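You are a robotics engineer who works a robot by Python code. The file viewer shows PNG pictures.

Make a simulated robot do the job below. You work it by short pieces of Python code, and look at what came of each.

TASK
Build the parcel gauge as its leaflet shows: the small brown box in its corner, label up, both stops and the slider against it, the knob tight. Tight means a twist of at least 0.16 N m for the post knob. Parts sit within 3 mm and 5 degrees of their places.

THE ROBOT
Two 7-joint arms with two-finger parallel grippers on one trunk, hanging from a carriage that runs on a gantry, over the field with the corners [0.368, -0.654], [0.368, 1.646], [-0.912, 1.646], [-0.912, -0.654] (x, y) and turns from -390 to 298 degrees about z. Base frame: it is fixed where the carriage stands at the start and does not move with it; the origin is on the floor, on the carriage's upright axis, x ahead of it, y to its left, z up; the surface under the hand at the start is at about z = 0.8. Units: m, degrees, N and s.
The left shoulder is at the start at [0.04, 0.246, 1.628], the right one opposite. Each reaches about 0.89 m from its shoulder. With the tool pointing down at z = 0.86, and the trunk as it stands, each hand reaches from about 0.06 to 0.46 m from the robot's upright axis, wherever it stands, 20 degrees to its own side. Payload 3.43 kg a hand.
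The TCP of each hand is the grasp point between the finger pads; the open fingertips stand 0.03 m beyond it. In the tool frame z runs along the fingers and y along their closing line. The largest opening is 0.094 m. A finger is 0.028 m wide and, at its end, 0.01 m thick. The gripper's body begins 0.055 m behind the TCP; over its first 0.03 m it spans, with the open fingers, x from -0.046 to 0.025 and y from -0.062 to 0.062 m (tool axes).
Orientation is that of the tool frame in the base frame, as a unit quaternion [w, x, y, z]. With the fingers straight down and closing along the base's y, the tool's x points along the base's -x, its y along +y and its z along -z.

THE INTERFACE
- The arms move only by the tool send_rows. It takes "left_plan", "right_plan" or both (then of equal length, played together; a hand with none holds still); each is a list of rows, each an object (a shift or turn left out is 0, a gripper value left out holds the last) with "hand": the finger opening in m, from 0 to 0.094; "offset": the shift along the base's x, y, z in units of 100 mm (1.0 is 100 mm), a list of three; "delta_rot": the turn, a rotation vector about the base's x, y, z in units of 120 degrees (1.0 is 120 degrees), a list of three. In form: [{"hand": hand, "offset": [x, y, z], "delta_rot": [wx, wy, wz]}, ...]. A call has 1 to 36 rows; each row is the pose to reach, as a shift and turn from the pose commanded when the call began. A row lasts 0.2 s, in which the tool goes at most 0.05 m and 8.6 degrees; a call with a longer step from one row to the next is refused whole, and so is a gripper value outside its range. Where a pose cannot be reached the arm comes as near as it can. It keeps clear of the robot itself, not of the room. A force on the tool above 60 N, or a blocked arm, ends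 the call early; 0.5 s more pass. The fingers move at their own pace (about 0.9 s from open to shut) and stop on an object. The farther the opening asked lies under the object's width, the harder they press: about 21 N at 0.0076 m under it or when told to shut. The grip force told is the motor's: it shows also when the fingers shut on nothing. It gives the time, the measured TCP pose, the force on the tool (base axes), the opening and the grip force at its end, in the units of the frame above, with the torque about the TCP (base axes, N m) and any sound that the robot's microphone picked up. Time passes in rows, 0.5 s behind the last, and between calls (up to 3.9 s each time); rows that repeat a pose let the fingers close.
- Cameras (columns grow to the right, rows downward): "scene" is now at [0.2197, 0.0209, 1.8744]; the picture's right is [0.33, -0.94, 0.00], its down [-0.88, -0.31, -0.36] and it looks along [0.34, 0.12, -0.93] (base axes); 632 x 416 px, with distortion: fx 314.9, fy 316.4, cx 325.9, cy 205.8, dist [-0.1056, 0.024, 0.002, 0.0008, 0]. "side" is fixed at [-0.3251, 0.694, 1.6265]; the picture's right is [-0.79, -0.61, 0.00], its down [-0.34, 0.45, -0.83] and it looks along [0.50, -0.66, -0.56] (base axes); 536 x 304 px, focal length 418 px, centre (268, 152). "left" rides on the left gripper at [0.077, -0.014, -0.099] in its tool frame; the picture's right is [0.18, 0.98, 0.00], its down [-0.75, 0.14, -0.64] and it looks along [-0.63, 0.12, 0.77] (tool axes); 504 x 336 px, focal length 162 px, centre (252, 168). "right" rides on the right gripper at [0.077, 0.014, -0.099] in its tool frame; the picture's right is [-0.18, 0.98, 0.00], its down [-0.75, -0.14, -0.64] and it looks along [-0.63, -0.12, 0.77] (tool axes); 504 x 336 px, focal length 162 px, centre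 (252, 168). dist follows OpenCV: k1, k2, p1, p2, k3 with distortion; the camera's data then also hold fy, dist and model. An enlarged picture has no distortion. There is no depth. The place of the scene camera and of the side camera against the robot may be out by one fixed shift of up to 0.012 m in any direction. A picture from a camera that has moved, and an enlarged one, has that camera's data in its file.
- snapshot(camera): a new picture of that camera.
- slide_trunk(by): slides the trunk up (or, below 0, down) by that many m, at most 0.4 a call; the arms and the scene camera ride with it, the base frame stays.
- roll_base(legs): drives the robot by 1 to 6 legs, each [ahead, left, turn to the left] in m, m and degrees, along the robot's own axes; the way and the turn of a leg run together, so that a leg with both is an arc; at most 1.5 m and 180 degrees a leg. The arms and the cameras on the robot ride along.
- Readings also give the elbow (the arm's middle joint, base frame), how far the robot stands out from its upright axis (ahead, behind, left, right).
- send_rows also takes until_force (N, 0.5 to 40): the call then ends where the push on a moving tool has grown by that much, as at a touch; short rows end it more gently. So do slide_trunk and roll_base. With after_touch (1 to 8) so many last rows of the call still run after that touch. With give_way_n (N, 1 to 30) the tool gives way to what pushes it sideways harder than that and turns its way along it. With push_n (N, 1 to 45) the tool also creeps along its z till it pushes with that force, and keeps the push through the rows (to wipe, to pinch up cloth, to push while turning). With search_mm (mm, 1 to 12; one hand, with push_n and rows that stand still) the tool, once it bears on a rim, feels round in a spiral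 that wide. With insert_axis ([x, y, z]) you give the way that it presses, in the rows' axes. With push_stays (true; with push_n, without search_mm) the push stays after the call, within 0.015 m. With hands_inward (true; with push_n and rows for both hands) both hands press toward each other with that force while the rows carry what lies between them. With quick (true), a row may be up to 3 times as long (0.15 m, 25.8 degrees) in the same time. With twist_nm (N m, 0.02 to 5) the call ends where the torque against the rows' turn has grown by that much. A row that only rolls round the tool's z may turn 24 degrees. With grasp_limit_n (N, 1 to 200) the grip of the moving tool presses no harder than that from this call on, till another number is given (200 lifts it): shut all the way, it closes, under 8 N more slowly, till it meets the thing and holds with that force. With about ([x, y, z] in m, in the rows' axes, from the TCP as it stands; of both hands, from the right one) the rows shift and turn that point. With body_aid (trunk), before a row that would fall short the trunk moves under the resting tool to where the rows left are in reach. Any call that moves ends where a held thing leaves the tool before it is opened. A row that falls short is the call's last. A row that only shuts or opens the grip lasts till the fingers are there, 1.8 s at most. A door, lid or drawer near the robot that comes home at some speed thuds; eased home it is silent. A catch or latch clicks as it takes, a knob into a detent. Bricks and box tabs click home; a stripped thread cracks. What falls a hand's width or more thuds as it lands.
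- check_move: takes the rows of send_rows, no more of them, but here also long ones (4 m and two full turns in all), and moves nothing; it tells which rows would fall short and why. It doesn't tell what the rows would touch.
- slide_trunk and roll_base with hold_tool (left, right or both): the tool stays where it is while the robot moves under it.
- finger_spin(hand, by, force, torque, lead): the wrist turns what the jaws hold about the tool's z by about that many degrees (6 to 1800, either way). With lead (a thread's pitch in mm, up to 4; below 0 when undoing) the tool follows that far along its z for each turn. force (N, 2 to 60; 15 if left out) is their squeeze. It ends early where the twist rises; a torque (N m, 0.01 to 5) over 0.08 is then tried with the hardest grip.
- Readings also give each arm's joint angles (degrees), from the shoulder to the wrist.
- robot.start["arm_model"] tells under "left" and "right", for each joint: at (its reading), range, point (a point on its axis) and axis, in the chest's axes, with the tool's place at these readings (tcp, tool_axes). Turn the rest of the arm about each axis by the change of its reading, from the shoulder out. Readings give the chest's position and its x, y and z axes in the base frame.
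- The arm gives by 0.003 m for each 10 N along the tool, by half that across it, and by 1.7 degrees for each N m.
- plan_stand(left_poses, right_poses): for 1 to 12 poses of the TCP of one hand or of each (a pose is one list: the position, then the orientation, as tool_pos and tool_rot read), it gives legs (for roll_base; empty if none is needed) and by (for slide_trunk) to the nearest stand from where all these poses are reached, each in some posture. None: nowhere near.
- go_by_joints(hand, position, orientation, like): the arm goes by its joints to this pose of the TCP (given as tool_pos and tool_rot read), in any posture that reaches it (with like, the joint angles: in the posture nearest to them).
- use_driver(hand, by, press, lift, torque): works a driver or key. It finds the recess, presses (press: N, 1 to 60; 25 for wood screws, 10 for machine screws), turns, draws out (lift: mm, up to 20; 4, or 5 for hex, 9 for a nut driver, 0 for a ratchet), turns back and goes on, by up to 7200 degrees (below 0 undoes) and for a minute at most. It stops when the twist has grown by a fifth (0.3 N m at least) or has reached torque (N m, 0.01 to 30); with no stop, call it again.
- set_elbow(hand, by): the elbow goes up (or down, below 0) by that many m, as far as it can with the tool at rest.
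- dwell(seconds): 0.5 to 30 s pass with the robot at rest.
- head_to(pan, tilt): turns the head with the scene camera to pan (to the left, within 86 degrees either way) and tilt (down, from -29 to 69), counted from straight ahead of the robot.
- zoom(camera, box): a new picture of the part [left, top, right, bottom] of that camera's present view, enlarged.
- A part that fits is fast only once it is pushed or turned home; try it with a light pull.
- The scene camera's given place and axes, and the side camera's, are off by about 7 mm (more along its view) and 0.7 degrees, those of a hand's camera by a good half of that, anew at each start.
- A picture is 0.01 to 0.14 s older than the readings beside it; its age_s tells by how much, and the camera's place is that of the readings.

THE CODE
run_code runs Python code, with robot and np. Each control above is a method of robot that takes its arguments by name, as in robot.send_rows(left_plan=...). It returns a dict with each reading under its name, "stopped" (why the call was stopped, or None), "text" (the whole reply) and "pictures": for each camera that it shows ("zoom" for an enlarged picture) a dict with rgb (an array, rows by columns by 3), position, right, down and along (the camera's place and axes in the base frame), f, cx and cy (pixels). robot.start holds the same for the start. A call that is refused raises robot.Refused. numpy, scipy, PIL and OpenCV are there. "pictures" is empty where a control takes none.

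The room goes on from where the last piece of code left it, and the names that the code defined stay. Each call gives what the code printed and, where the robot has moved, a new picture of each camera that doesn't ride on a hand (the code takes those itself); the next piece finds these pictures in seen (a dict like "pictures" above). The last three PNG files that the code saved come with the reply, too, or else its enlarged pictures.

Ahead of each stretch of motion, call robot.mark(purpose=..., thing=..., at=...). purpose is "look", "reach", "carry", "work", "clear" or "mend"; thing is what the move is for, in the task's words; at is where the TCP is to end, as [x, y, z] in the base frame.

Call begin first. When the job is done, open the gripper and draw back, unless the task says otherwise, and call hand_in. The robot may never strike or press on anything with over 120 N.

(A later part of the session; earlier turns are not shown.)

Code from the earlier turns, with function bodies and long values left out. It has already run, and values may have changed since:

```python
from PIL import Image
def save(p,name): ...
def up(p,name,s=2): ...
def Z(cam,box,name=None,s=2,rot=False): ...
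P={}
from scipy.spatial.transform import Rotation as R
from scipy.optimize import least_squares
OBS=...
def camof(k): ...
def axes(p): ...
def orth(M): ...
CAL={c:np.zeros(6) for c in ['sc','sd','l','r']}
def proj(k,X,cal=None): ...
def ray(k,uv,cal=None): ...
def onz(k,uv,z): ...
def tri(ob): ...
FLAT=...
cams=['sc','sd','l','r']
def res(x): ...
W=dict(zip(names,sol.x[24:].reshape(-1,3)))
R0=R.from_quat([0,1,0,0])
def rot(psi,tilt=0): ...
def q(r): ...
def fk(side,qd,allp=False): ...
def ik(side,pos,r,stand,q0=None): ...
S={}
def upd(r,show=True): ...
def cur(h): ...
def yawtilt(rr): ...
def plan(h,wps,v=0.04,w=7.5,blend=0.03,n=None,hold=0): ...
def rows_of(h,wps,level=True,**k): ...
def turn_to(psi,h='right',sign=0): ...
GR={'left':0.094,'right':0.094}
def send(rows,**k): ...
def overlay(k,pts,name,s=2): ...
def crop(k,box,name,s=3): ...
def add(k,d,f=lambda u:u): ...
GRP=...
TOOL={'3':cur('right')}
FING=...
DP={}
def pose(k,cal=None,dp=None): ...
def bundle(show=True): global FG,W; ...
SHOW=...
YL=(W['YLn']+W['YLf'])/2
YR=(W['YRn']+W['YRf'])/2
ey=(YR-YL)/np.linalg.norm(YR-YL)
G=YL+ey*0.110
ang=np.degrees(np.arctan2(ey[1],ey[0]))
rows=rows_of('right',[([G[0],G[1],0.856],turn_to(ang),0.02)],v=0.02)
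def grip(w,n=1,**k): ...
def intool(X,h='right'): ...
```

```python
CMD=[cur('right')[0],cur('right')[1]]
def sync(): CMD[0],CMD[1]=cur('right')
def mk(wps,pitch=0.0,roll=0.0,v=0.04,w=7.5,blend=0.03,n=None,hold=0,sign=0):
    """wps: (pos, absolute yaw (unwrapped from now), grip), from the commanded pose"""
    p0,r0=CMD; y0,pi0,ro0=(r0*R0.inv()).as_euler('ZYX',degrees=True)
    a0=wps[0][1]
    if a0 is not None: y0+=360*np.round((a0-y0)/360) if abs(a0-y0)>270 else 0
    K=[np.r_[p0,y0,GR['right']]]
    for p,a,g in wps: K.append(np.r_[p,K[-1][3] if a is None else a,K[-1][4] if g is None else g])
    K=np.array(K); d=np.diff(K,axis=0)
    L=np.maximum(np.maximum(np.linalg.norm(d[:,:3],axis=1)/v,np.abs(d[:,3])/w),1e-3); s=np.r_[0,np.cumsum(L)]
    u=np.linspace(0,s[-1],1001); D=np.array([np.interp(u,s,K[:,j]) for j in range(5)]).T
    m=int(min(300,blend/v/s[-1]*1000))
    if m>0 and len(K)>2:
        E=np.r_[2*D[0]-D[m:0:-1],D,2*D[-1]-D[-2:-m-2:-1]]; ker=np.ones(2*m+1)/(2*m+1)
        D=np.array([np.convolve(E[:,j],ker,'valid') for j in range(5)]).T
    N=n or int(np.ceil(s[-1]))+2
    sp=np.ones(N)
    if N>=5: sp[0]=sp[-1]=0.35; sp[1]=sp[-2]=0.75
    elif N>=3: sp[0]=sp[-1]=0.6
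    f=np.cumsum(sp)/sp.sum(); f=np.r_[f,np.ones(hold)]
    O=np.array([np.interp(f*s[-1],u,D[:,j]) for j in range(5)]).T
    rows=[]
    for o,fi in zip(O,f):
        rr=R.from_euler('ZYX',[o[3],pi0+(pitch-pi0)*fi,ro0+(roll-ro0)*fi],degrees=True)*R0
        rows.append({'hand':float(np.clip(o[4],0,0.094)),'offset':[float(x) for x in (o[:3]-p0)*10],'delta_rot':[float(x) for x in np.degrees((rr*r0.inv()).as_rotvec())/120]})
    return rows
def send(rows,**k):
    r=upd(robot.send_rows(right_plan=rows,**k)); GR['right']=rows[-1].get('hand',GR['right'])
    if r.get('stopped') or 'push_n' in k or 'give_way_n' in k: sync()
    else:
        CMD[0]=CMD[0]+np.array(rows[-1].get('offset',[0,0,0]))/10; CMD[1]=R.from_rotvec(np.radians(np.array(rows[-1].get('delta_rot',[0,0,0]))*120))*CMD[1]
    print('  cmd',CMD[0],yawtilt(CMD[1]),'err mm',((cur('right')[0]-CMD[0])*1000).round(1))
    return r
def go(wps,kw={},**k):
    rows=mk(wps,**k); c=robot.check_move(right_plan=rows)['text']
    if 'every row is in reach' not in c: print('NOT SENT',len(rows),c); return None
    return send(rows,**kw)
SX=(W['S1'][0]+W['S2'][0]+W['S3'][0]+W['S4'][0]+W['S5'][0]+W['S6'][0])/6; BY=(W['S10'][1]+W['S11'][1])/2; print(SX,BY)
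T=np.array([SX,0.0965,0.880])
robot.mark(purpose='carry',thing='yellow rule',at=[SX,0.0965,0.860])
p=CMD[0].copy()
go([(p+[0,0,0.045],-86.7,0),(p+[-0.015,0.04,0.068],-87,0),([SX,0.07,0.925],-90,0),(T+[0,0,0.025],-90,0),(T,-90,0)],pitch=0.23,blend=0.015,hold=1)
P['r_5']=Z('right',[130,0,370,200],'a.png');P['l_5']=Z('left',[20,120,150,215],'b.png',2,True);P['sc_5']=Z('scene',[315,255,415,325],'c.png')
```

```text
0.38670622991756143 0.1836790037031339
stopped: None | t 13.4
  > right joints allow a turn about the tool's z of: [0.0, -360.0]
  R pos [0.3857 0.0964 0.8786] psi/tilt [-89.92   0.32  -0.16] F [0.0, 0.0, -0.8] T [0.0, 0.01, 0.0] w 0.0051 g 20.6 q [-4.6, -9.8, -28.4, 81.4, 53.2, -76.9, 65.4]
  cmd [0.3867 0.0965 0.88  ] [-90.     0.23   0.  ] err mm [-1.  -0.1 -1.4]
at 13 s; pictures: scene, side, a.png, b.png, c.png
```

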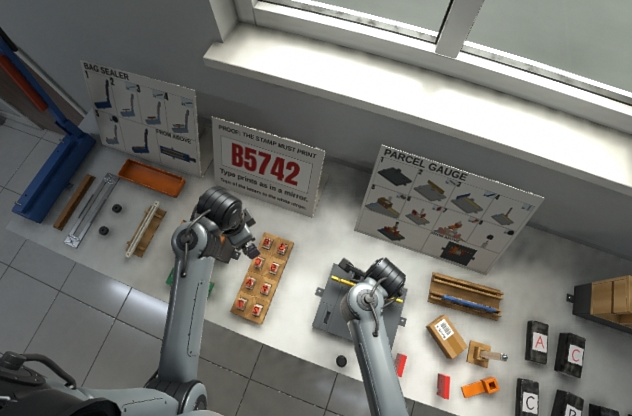

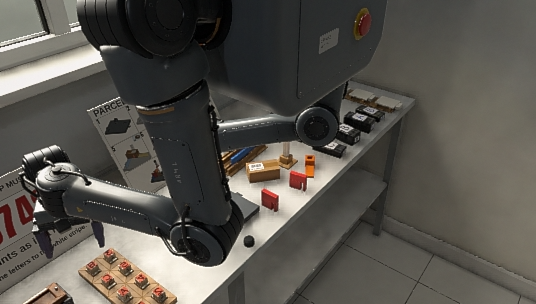

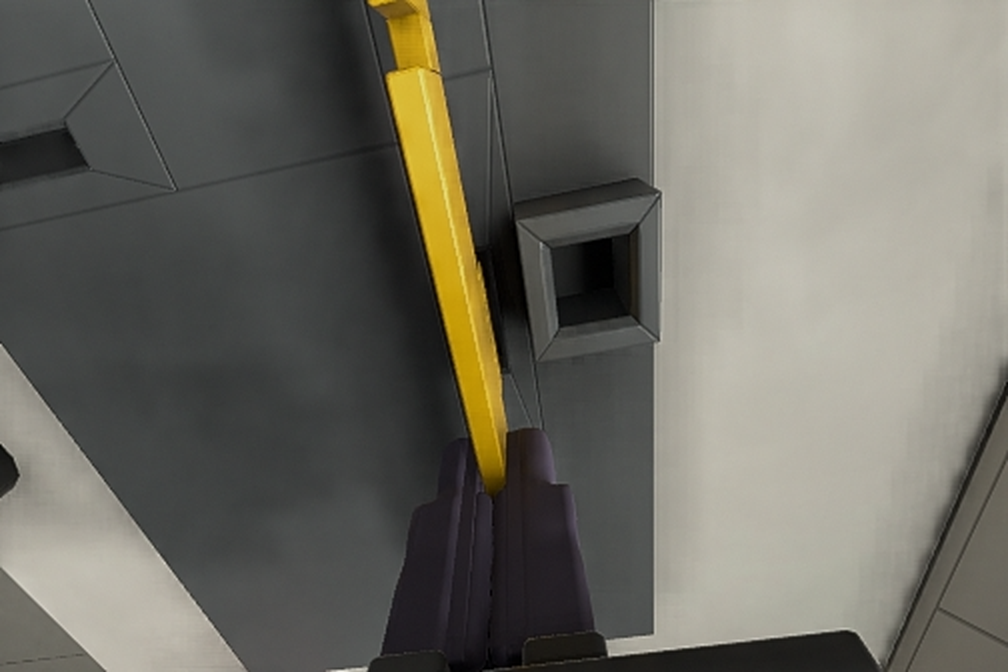

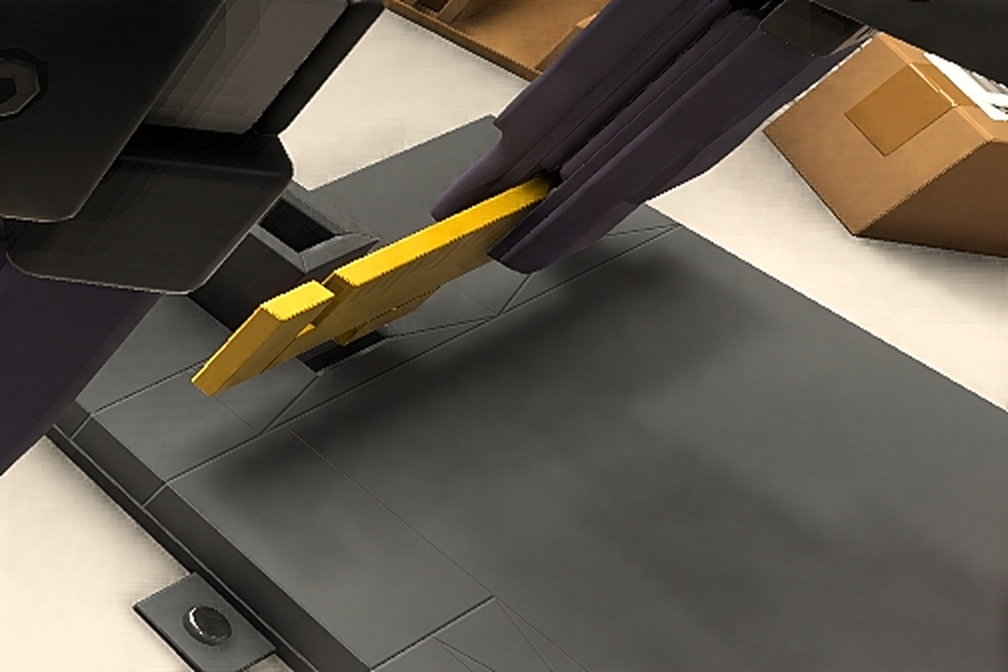

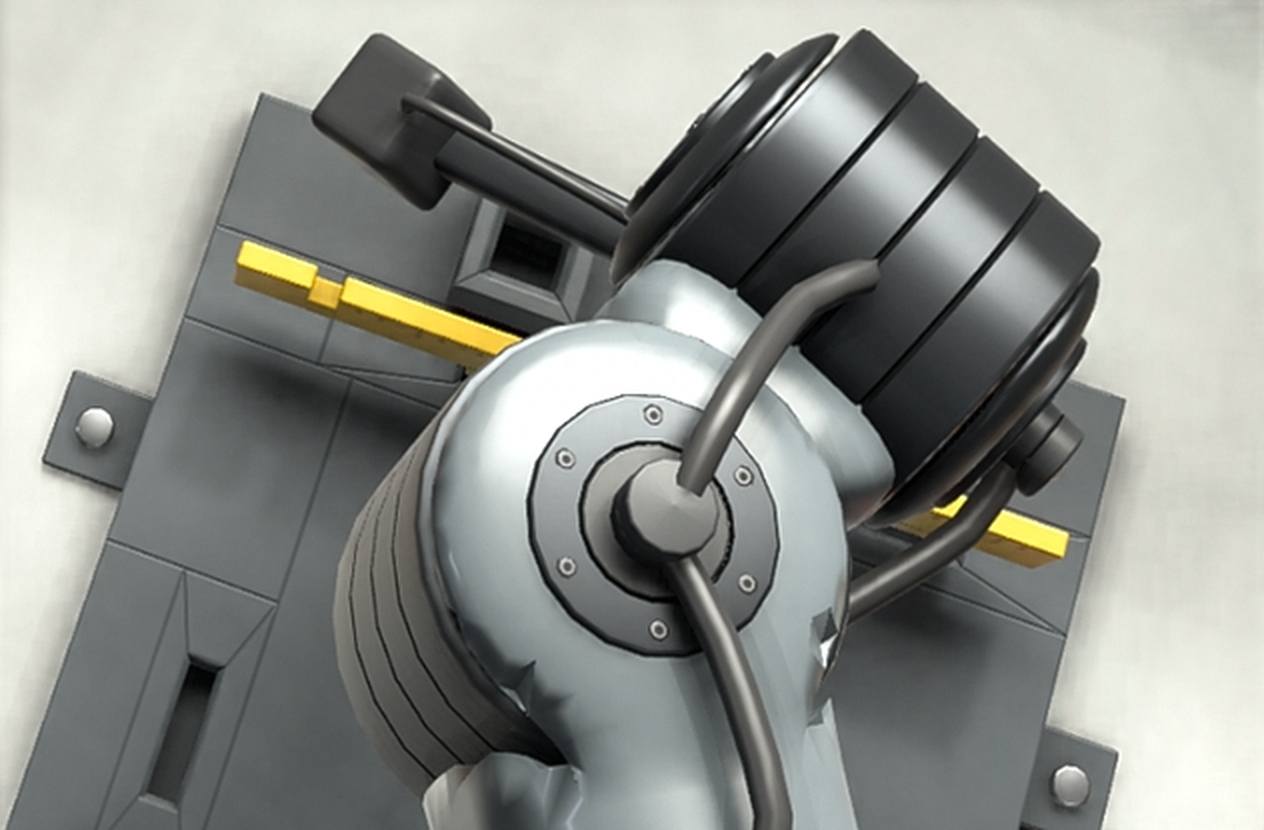

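```python
rot180=lambda u:(1008-u[0],672-u[1])
def fitview(k,d,g,f=lambda u:u,sp=0.0015,sa=0.3):
    GRP[k]=g; key=(camof(k),g)
    def rs(x):
        return np.r_[np.concatenate([(proj2(k,W[n],{key:x})-f(u))/1.7 for n,u in d.items()]),x[:3]/sp,x[3:]/np.radians(sa)]
    so=least_squares(rs,np.zeros(6),x_scale=0.001,loss='soft_l1'); DP[key]=so.x
    print(k,'shift mm',(so.x[:3]*1000).round(1),'turn',np.degrees(so.x[3:]).round(2),'res',np.round([np.linalg.norm(proj(k,W[n])-f(u)) for n,u in d.items()],1))
def proj2(k,X,dp):
    o,A=pose(k,None,dp); p=P[k]; v=(X-o)@A; return 2*np.array([p['f']*v[0]/v[2]+p['cx'],p['f']*v[1]/v[2]+p['cy']])
o5={'S9':(176,190),'S5':(490,69),'K2':(661,192),'K3':(516,222),'K4':(540,361),'K1':(660,341),'B_FR':(652,634)}
for n,u in o5.items(): print(n,((onz('r_5',u,W[n][2])-W[n])*1000).round(1))
fitview('r_5',o5,'5')
s5={'B_FL':(260,93),'B_FR':(1125,399),'S1':(1089,537),'S2':(1065,634),'S7':(217,226),'S8':(185,317),'S9':(276,603)}
fitview('sc_5',s5,'5')
l5={'S7':(93,414),'S8':(167,483),'S9':(495,597),'B_FR':(492,115),'S2':(680,226),'S4':(496,317),'S6':(274,426),'Bx1':(1008-0,0)}; l5.pop('Bx1'); l5['Bx1b']=(854,235); l5['Bx2b']=(764,130)
fitview('l_5',l5,'5',rot180)
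print('YLf',tri({'sc_5':(243,241),'l_5':rot180((260,306))}),'YLn',tri({'sc_5':(236,263),'l_5':rot180((280,322))}))
print('YN2f',tri({'sc_5':(347,277),'l_5':rot180((334,272)),'r_5':(420,66)}),'YN2n',tri({'sc_5':(341,299),'l_5':rot180((353,286)),'r_5':(386,73)}))
zt=S['right_tool_pos'][2]-0.0137
print(zt,[onz('sc_5',u,zt) for u in [(243,241),(236,263),(1069,536),(1064,557)]])
def onx(k,uv,x):
    o,d=ray(k,uv); return o+d*(x-o[0])/d[0]
def ony(k,uv,y):
    o,d=ray(k,uv); return o+d*(y-o[1])/d[1]
print([onx('l_5',rot180(u),0.3835) for u in [(280,322),(209,396),(343,345)]])
```

```text
S9 [-2.4  1.2  0. ]
S5 [-1.1  2.   0. ]
K2 [-0.5  1.2  0. ]
K3 [-1.2  1.1  0. ]
K4 [0.3 0.4 0. ]
K1 [-0.7  0.6  0. ]
B_FR [-1.8 -0.   0. ]
r_5 shift mm [ 0.6 -1.  -2.1] turn [-0.17 -0.15 -0.01] res [1.4 2.3 0.8 0.7 5.4 0.8 2.4]
sc_5 shift mm [ 0.2 -0.1 -1.4] turn [-0.01 -0.   -0.05] res [1.8 0.5 0.7 1.1 2.2 1.7 1.5]
l_5 shift mm [ 0.3 -0.2 -0.1] turn [ 0.07 -0.1  -0.04] res [ 1.6  2.7  2.6  1.7  1.   2.3 16.9  1.7  1.2]
YLf [0.3893 0.2065 0.8655] YLn [0.384  0.2064 0.8652]
YN2f [0.3893 0.1807 0.8657] YN2n [0.3842 0.1806 0.8656]
0.8649 [array([0.3895, 0.2065, 0.8649]), array([0.3841, 0.2064, 0.8649]), array([0.3895, 0.0059, 0.8649]), array([0.3846, 0.0059, 0.8649])]
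[array([0.3835, 0.2084, 0.8668]), array([0.3835, 0.2078, 0.8379]), array([0.3835, 0.1463, 0.8266])]
at 13 s; pictures: none, as the robot has not moved
```

```python
robot.mark(purpose='carry',thing='yellow rule',at=[0.386,0.096,0.859])
p=CMD[0].copy()
go([(p+[-0.0004,-0.0006,-0.005],None,0),(p+[-0.0004,-0.0006,-0.026],None,0)],pitch=0.23,v=0.005,blend=0.002,kw=dict(until_force=10))
P['l_6']=Z('left',[20,120,150,215],'b.png',2,True);P['r_6']=Z('right',[130,0,370,200],'a.png')
```

```text
stopped: stopped in row 8 (right hand): the force on the tool changed by as much as was asked; the commanded pose now lies on the row's line, as far along as the tool got | t 15.6
  > right joints allow a turn about the tool's z of: [0.0, -360.0]
  > stopped in row 8 (right hand): the force on the tool changed by as much as was asked; the commanded pose now lies on the row's line, as far along as the tool got
  R pos [0.3865 0.0951 0.8575] psi/tilt [-89.92   0.4   -0.08] F [-0.1, 0.0, 0.5] T [0.05, 0.0, -0.04] w 0.0051 g 21.6 q [-5.1, -9.2, -26.4, 79.1, 42.1, -74.8, 74.7]
  cmd [0.3865 0.0951 0.8575] [-89.92   0.4   -0.08] err mm [0. 0. 0.]
at 16 s; pictures: scene, side, b.png, a.png
```

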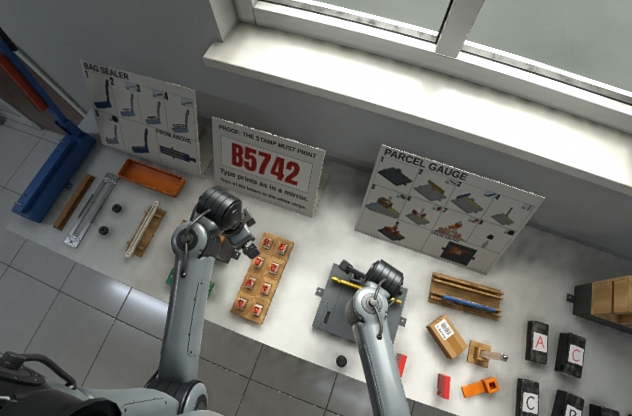

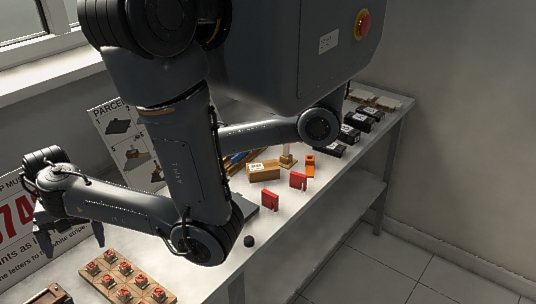

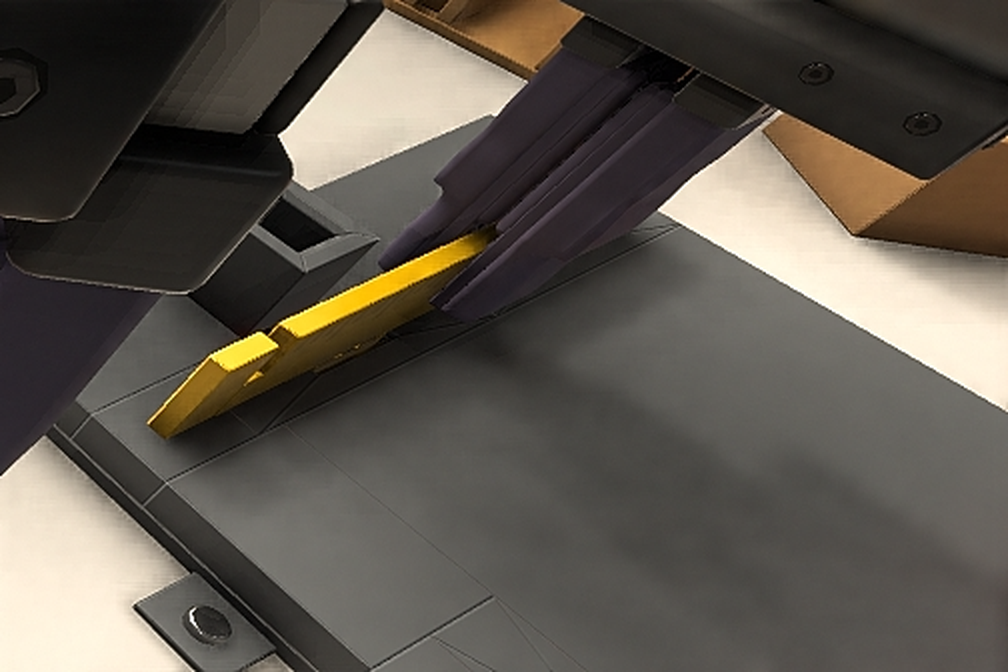

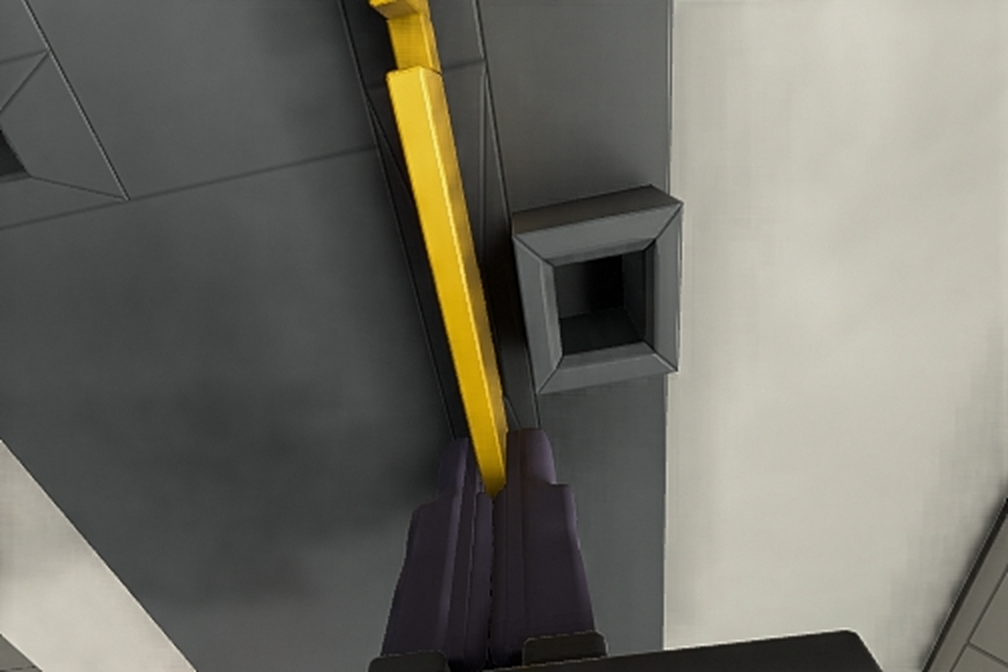

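```python
GRP['l_6']='5'
print([onx('l_6',rot180(u),0.3842) for u in [(229,371),(166,438)]])
robot.mark(purpose='work',thing='yellow rule',at=[0.3865,0.0951,0.857])
p=CMD[0].copy()
rows=[{'hand':0,'offset':[0,0,-0.025]},{'hand':0,'offset':[0,0,-0.05]},{'hand':0,'offset':[0,0,-0.065]},{'hand':0,'offset':[0,0,-0.065]}]
send(rows)
P['l_7']=Z('left',[60,125,150,185],'b.png',2,True)
```

```text
[array([0.3842, 0.2078, 0.8473]), array([0.3842, 0.2064, 0.8178])]
stopped: None | t 16.5
  > right joints allow a turn about the tool's z of: [0.0, -360.0]
  R pos [0.3865 0.0949 0.8574] psi/tilt [-89.92   0.4   -0.08] F [-4.0, -1.7, 16.7] T [-0.21, 0.1, -0.02] w 0.0052 g 20.3 q [-5.1, -9.4, -26.3, 79.0, 42.1, -74.7, 74.6]
  cmd [0.3865 0.0951 0.851 ] [-89.92   0.4   -0.08] err mm [ 0.  -0.2  6.4]
at 17 s; pictures: scene, side, b.png
```

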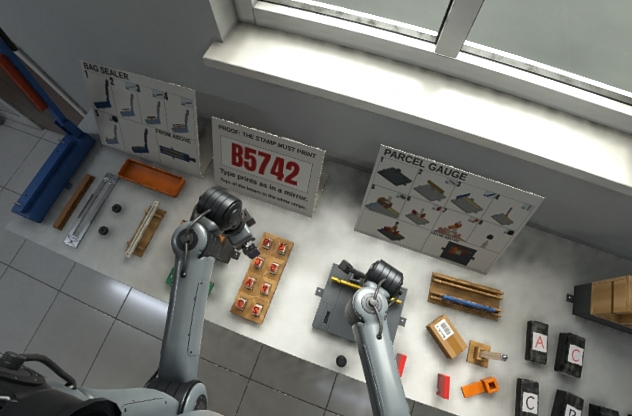

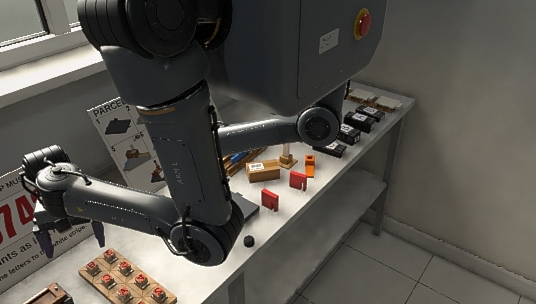

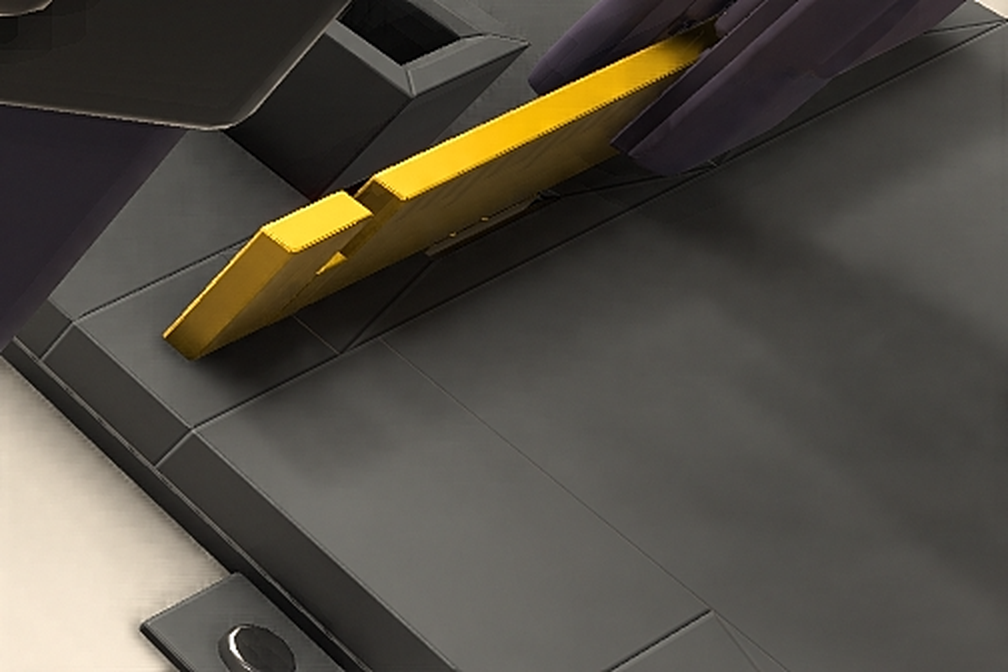

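```python
l7={'S7':(76,321),'S8':(193,428),'S9':(712,610),'S2':(1000,22),'S6':(340,352),'K3':(410,97),'K4':(528,44),'B_FL':(49,300)}
fitview('l_7',l7,'7',rot180)
print([onx('l_7',rot180(u),x) for u,x in [((190,360),0.3842),((163,337),0.3892),((289,254),0.3842),((261,230),0.3892)]])
print([ony('l_7',rot180(u),0.2056) for u,x in [((190,360),0.3842),((163,337),0.3892),((289,254),0.3842),((261,230),0.3892)]])
P['sc_7']=Z('scene',[325,262,370,300],'a.png')
P['l_7b']=Z('left',[95,135,140,165],'b.png',2,True)
```

```text
l_7 shift mm [ 0.1  0.6 -0.8] turn [-0.03 -0.37 -0.24] res [  2.6   5.9   1.3   1.4   0.8   0.9   3.9 172.2]
[array([0.3842, 0.207 , 0.818 ]), array([0.3892, 0.2081, 0.8189]), array([0.3842, 0.2081, 0.847 ]), array([0.3892, 0.2084, 0.8475])]
[array([0.3845, 0.2056, 0.8167]), array([0.3899, 0.2056, 0.8166]), array([0.3848, 0.2056, 0.845 ]), array([0.3899, 0.2056, 0.8452])]
at 17 s; pictures: a.png, b.png
```

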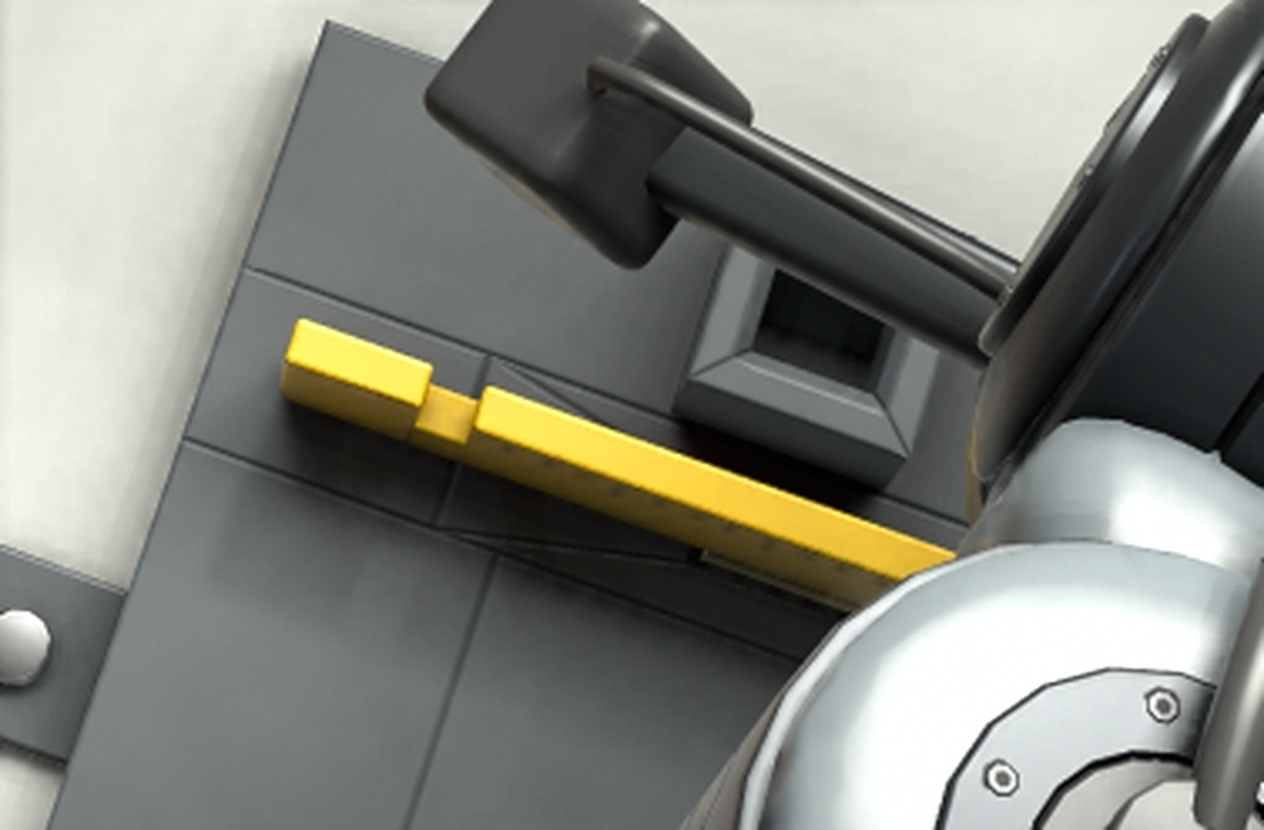

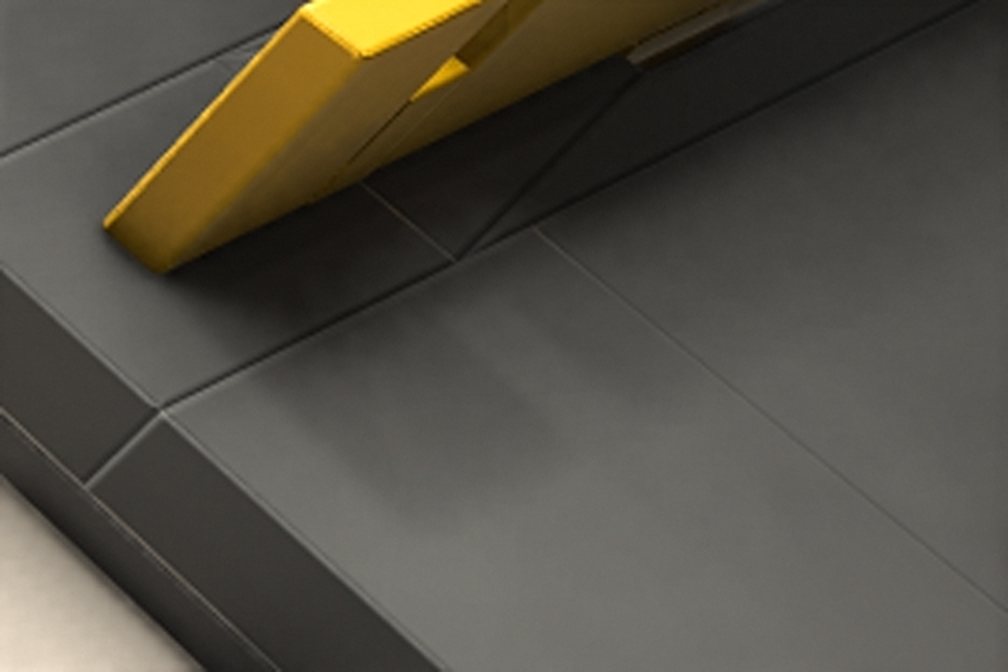

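```python
robot.mark(purpose='clear',thing='yellow rule',at=[0.3865,0.095,0.90])
send([{'hand':0,'offset':[0,0,0.04]},{'hand':0,'offset':[0,0,0.062]},{'hand':0.026,'offset':[0,0,0.062]},{'hand':0.026,'offset':[0,0,0.062]}])
UL=(W['ULn']+W['ULf'])/2; UR=(W['URn']+W['URf'])/2; eu=(UR-UL)/np.linalg.norm(UR-UL); G=UL+eu*0.075; ang=np.degrees(np.arctan2(eu[1],eu[0])); print(G,ang,np.linalg.norm(UR-UL),((W['UN1']+W['UN2'])/2-UL)@eu)
robot.mark(purpose='reach',thing='blue rule',at=[G[0],G[1],0.857])
p=CMD[0].copy()
go([(p+[0,0,0.055],None,0.026),([G[0],G[1],0.912],ang,0.026),([G[0],G[1],0.885],ang,0.026)],blend=0.018,hold=1)
P['r_8']=Z('right',[130,0,400,220],'a.png'); overlay('r_8',W.values(),'a.png'); P['sc_8']=Z('scene',[310,255,415,355],'b.png')
```

```text
stopped: None | t 18.2
  > right joints allow a turn about the tool's z of: [0.0, -360.0]
  R pos [0.3855 0.0955 0.8588] psi/tilt [-89.92   0.4   -0.08] F [0.2, -0.8, 0.4] T [0.04, 0.01, -0.01] w 0.026 g 0.1 q [-5.3, -9.2, -26.4, 79.3, 42.2, -74.7, 74.5]
  cmd [0.3865 0.0951 0.8572] [-89.92   0.4   -0.08] err mm [-1.   0.4  1.6]
[ 0.4459 -0.181   0.844 ] -86.6082839554119 0.14993997351308277 0.1279539999003688
stopped: None | t 21.0
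  > right joints allow a turn about the tool's z of: [80.0, -360.0]
  R pos [ 0.4465 -0.1806  0.8858] psi/tilt [-86.68  -0.15  -0.33] F [0.1, 0.8, -0.7] T [-0.01, 0.02, 0.01] w 0.026 g 0.0 q [1.2, -3.3, 12.3, 82.8, 29.7, -82.5, 44.9]
  cmd [ 0.4459 -0.181   0.885 ] [-86.61   0.     0.  ] err mm [0.6 0.4 0.8]
at 21 s; pictures: scene, side, a.png, b.png
```

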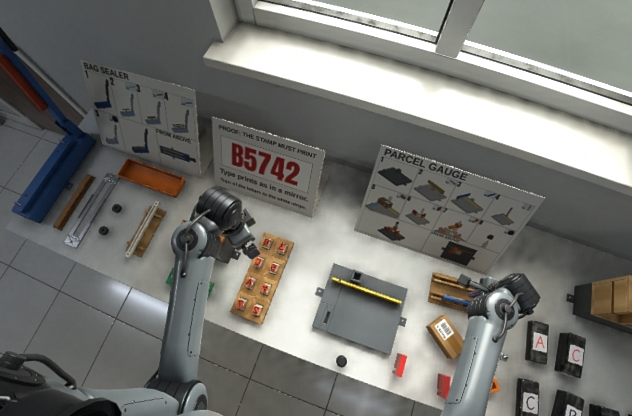

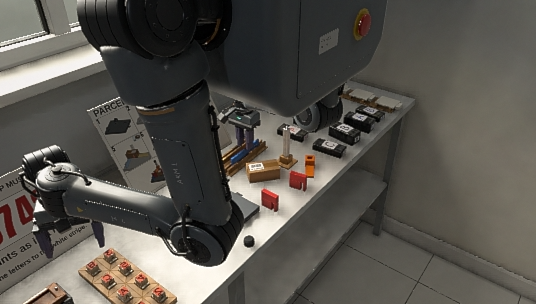

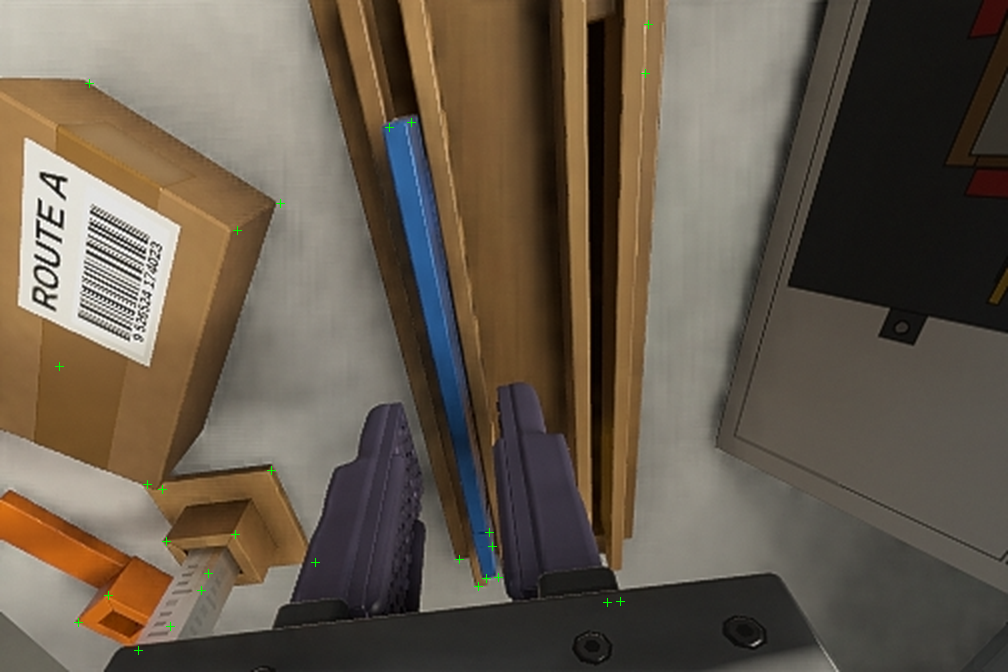

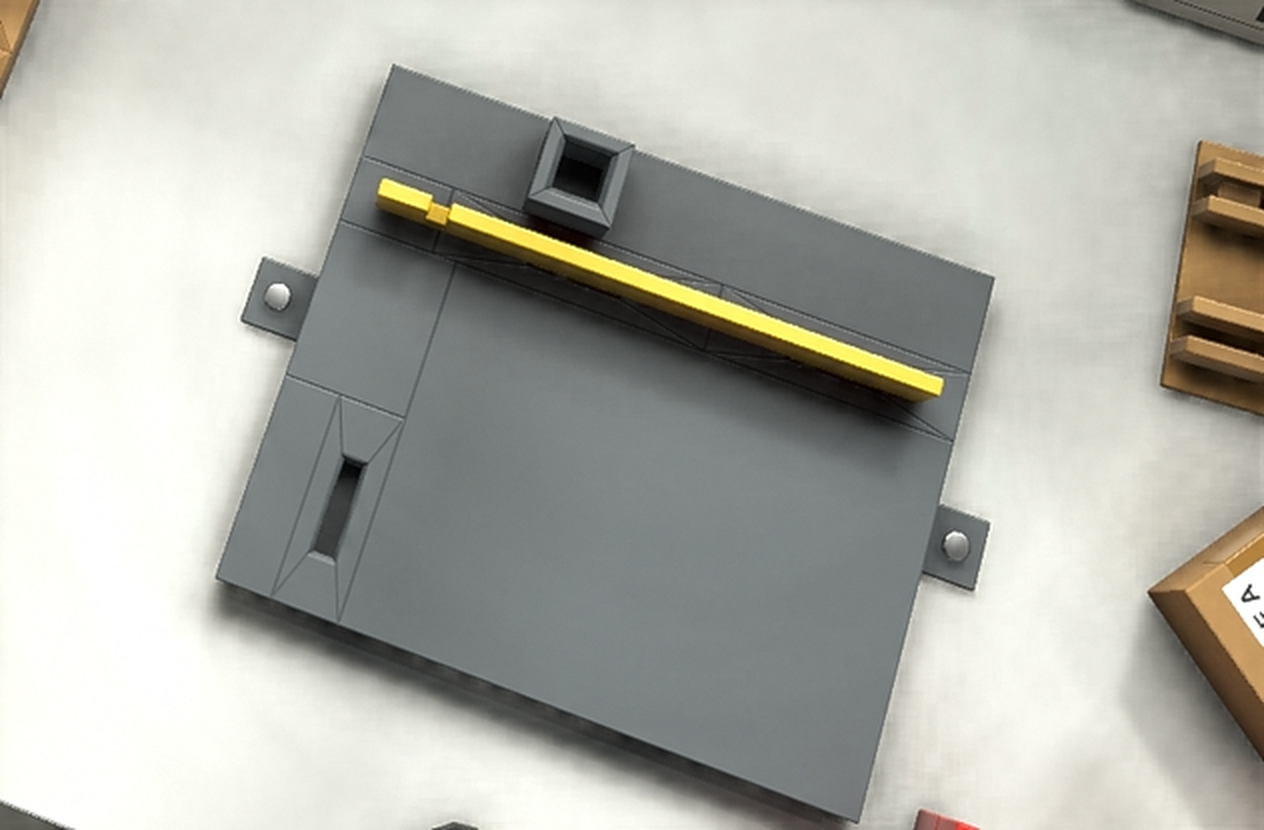

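```python
go([([G[0],G[1],0.857],ang,0.018)],v=0.015)
grip(0.0)
print('UL in tool',CMD[1].inv().apply(UL-CMD[0]))
P['r_9']=Z('right',[130,0,370,200])
if 0.003<S['right_grip_width']<0.007:
    T=np.array([SX-0.128+0.075,BY,0.880])
    robot.mark(purpose='carry',thing='blue rule',at=[T[0],T[1],0.857])
    p=CMD[0].copy()
    go([(p+[0,0,0.045],ang,0),(p+[-0.01,0.04,0.07],ang+8,0),([T[0],T[1]-0.02,0.928],0,0),(T+[0,0,0.028],0,0),(T,0,0)],blend=0.015,hold=1)
    P['r_10']=Z('right',[130,0,400,220],'a.png');P['l_10']=Z('left',[10,70,150,195],'b.png',2,True);P['sc_10']=Z('scene',[305,255,385,335],'c.png')
```

```text
stopped: None | t 22.3
  > right joints allow a turn about the tool's z of: [60.0, -360.0]
  R pos [ 0.4471 -0.1811  0.8579] psi/tilt [-86.51  -0.07  -0.25] F [0.1, -0.2, 0.2] T [-0.05, 0.0, -0.01] w 0.0181 g 0.0 q [2.9, -5.0, 15.5, 77.1, 27.5, -77.3, 44.4]
  cmd [ 0.4459 -0.181   0.857 ] [-86.61   0.     0.  ] err mm [ 1.2 -0.1  0.9]
stopped: None | t 23.0
  > right joints allow a turn about the tool's z of: [60.0, -360.0]
  R pos [ 0.447  -0.1811  0.8578] psi/tilt [-86.51  -0.07  -0.25] F [0.8, 0.0, -0.2] T [0.03, 0.04, 0.02] w 0.0049 g 20.9 q [2.9, -5.0, 15.5, 77.1, 27.5, -77.3, 44.4]
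  cmd [ 0.4459 -0.181   0.857 ] [-86.61   0.     0.  ] err mm [ 1.1 -0.1  0.8]
UL in tool [0.075  0.     0.0129]
stopped: None | t 26.8
  > right joints allow a turn about the tool's z of: [80.0, -360.0]
  R pos [0.3337 0.1873 0.883 ] psi/tilt [-0.12 -0.8   0.34] F [-1.3, 0.2, 7.7] T [0.03, -0.3, 0.01] w 0.005 g 21.5 q [-2.5, 0.8, -48.5, 85.4, 13.8, -82.1, 34.9]
  cmd [0.3337 0.1837 0.88  ] [0. 0. 0.] err mm [-0.   3.6  3. ]
at 27 s; pictures: scene, side, a.png, b.png, c.png
```

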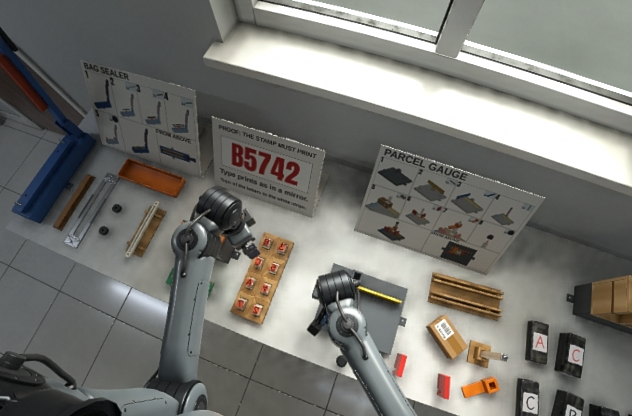

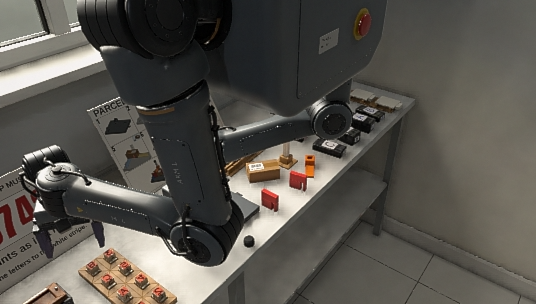

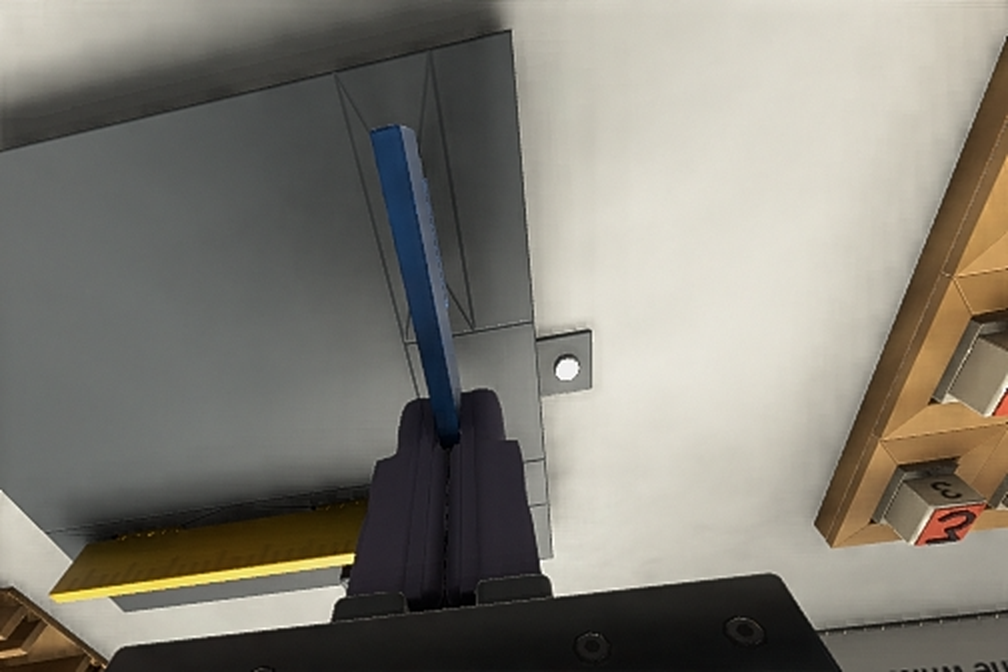

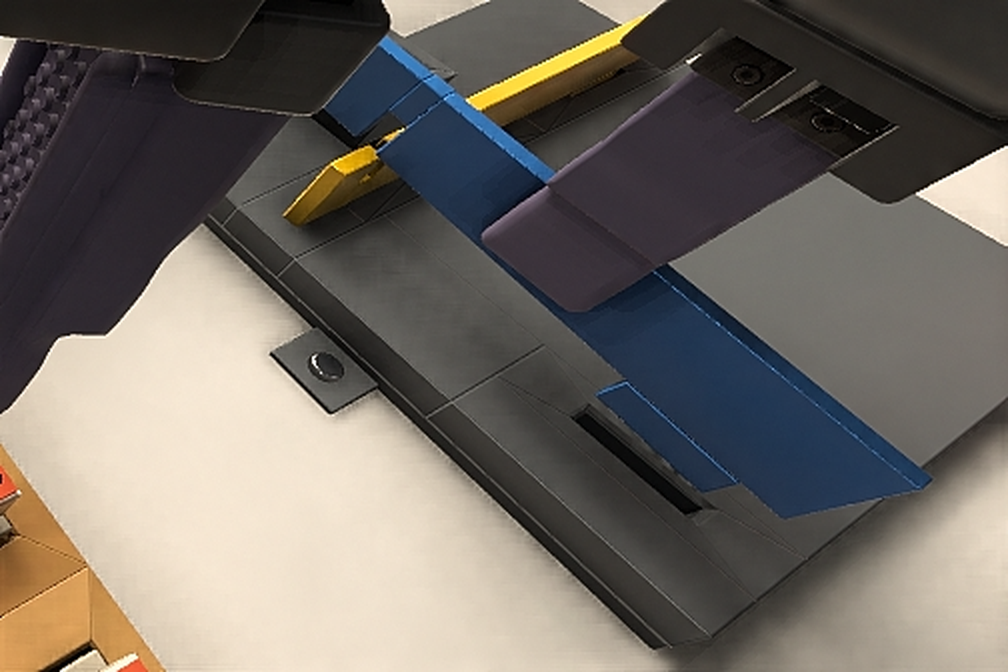

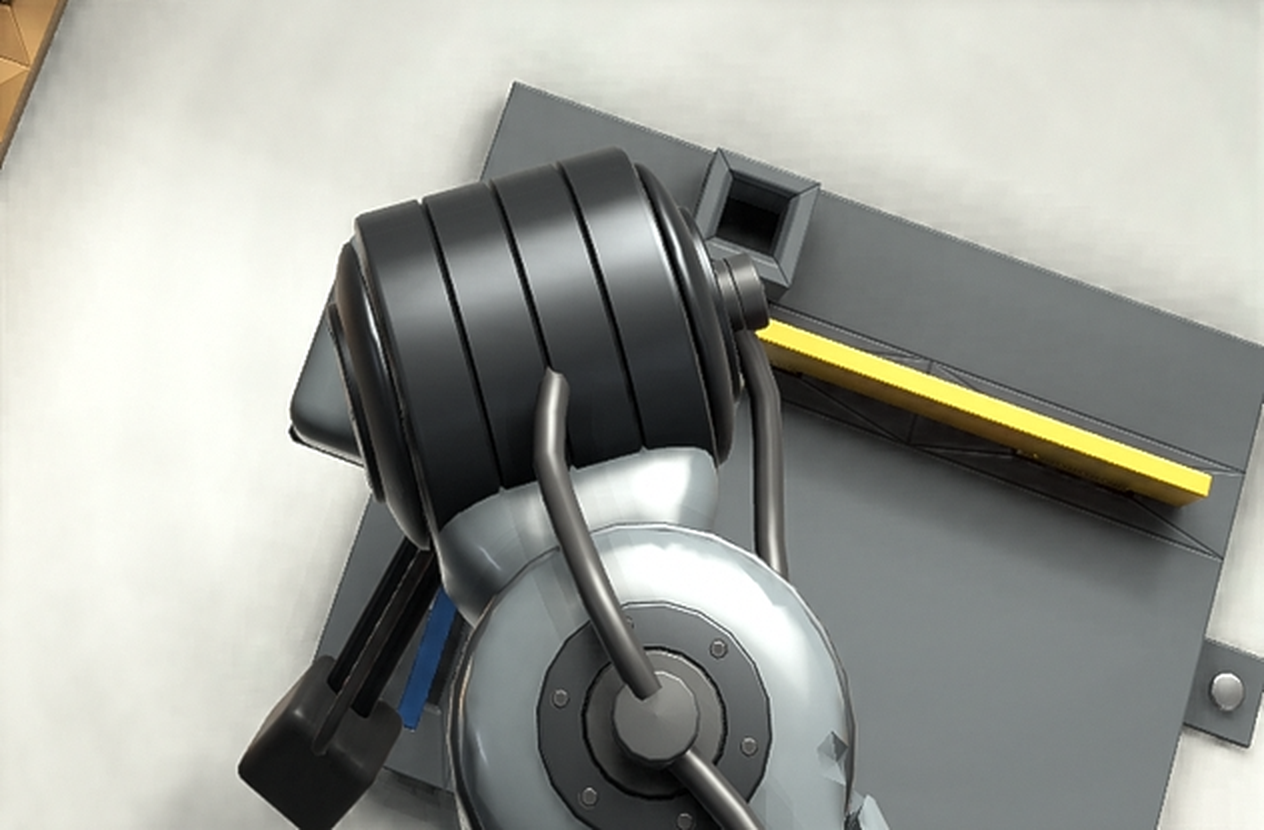

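```python
up(P['r_9'],'a.png'); P['r_10b']=Z('right',[130,0,370,200],'b.png'); P['l_10b']=Z('left',[62,150,122,190],'c.png',2,True)
r10={'B_NL':(511,30),'S11':(431,50),'S10':(335,71),'S9':(404,343),'S8':(543,459),'S7':(548,504),'B_FL':(552,557)}
for n,u in r10.items(): print(n,((onz('r_10',u,W[n][2])-W[n])*1000).round(1))
fitview('r_10',r10,'10'); GRP['r_10b']='10'
l10={'S7':(236,210),'S8':(292,261),'S9':(541,345),'S10':(805,559),'S11':(756,601),'B_NL':(709,638),'S6':(375,220),'K4':(456,73)}
fitview('l_10',l10,'10',rot180); GRP['l_10b']='10'
print('near top +y',tri({'r_10':(401,124),'l_10':rot180((921,488))}),'near top -y',tri({'r_10':(371,130),'l_10':rot180((932,480))}))
```

```text
B_NL [-0.1 -1.5  0. ]
S11 [-0.9 -1.1  0. ]
S10 [-0.5 -1.7  0. ]
S9 [-0.3 -2.7  0. ]
S8 [ 0.5 -2.1  0. ]
S7 [ 0.4 -1.   0. ]
B_FL [-0.1 -2.   0. ]
r_10 shift mm [ 0.3  1.2 -0.7] turn [ 0.13 -0.01  0.16] res [1.5 3.5 0.2 2.7 1.  1.9 0.7]
l_10 shift mm [ 0.3 -1.9 -0.3] turn [ 0.16 -0.04 -0.03] res [ 4.8  4.   1.   1.6  5.7  1.4 11.7  2.1]
near top +y [0.2599 0.19   0.8652] near top -y [0.2597 0.1842 0.8644]
at 27 s; pictures: a.png, b.png, c.png
```

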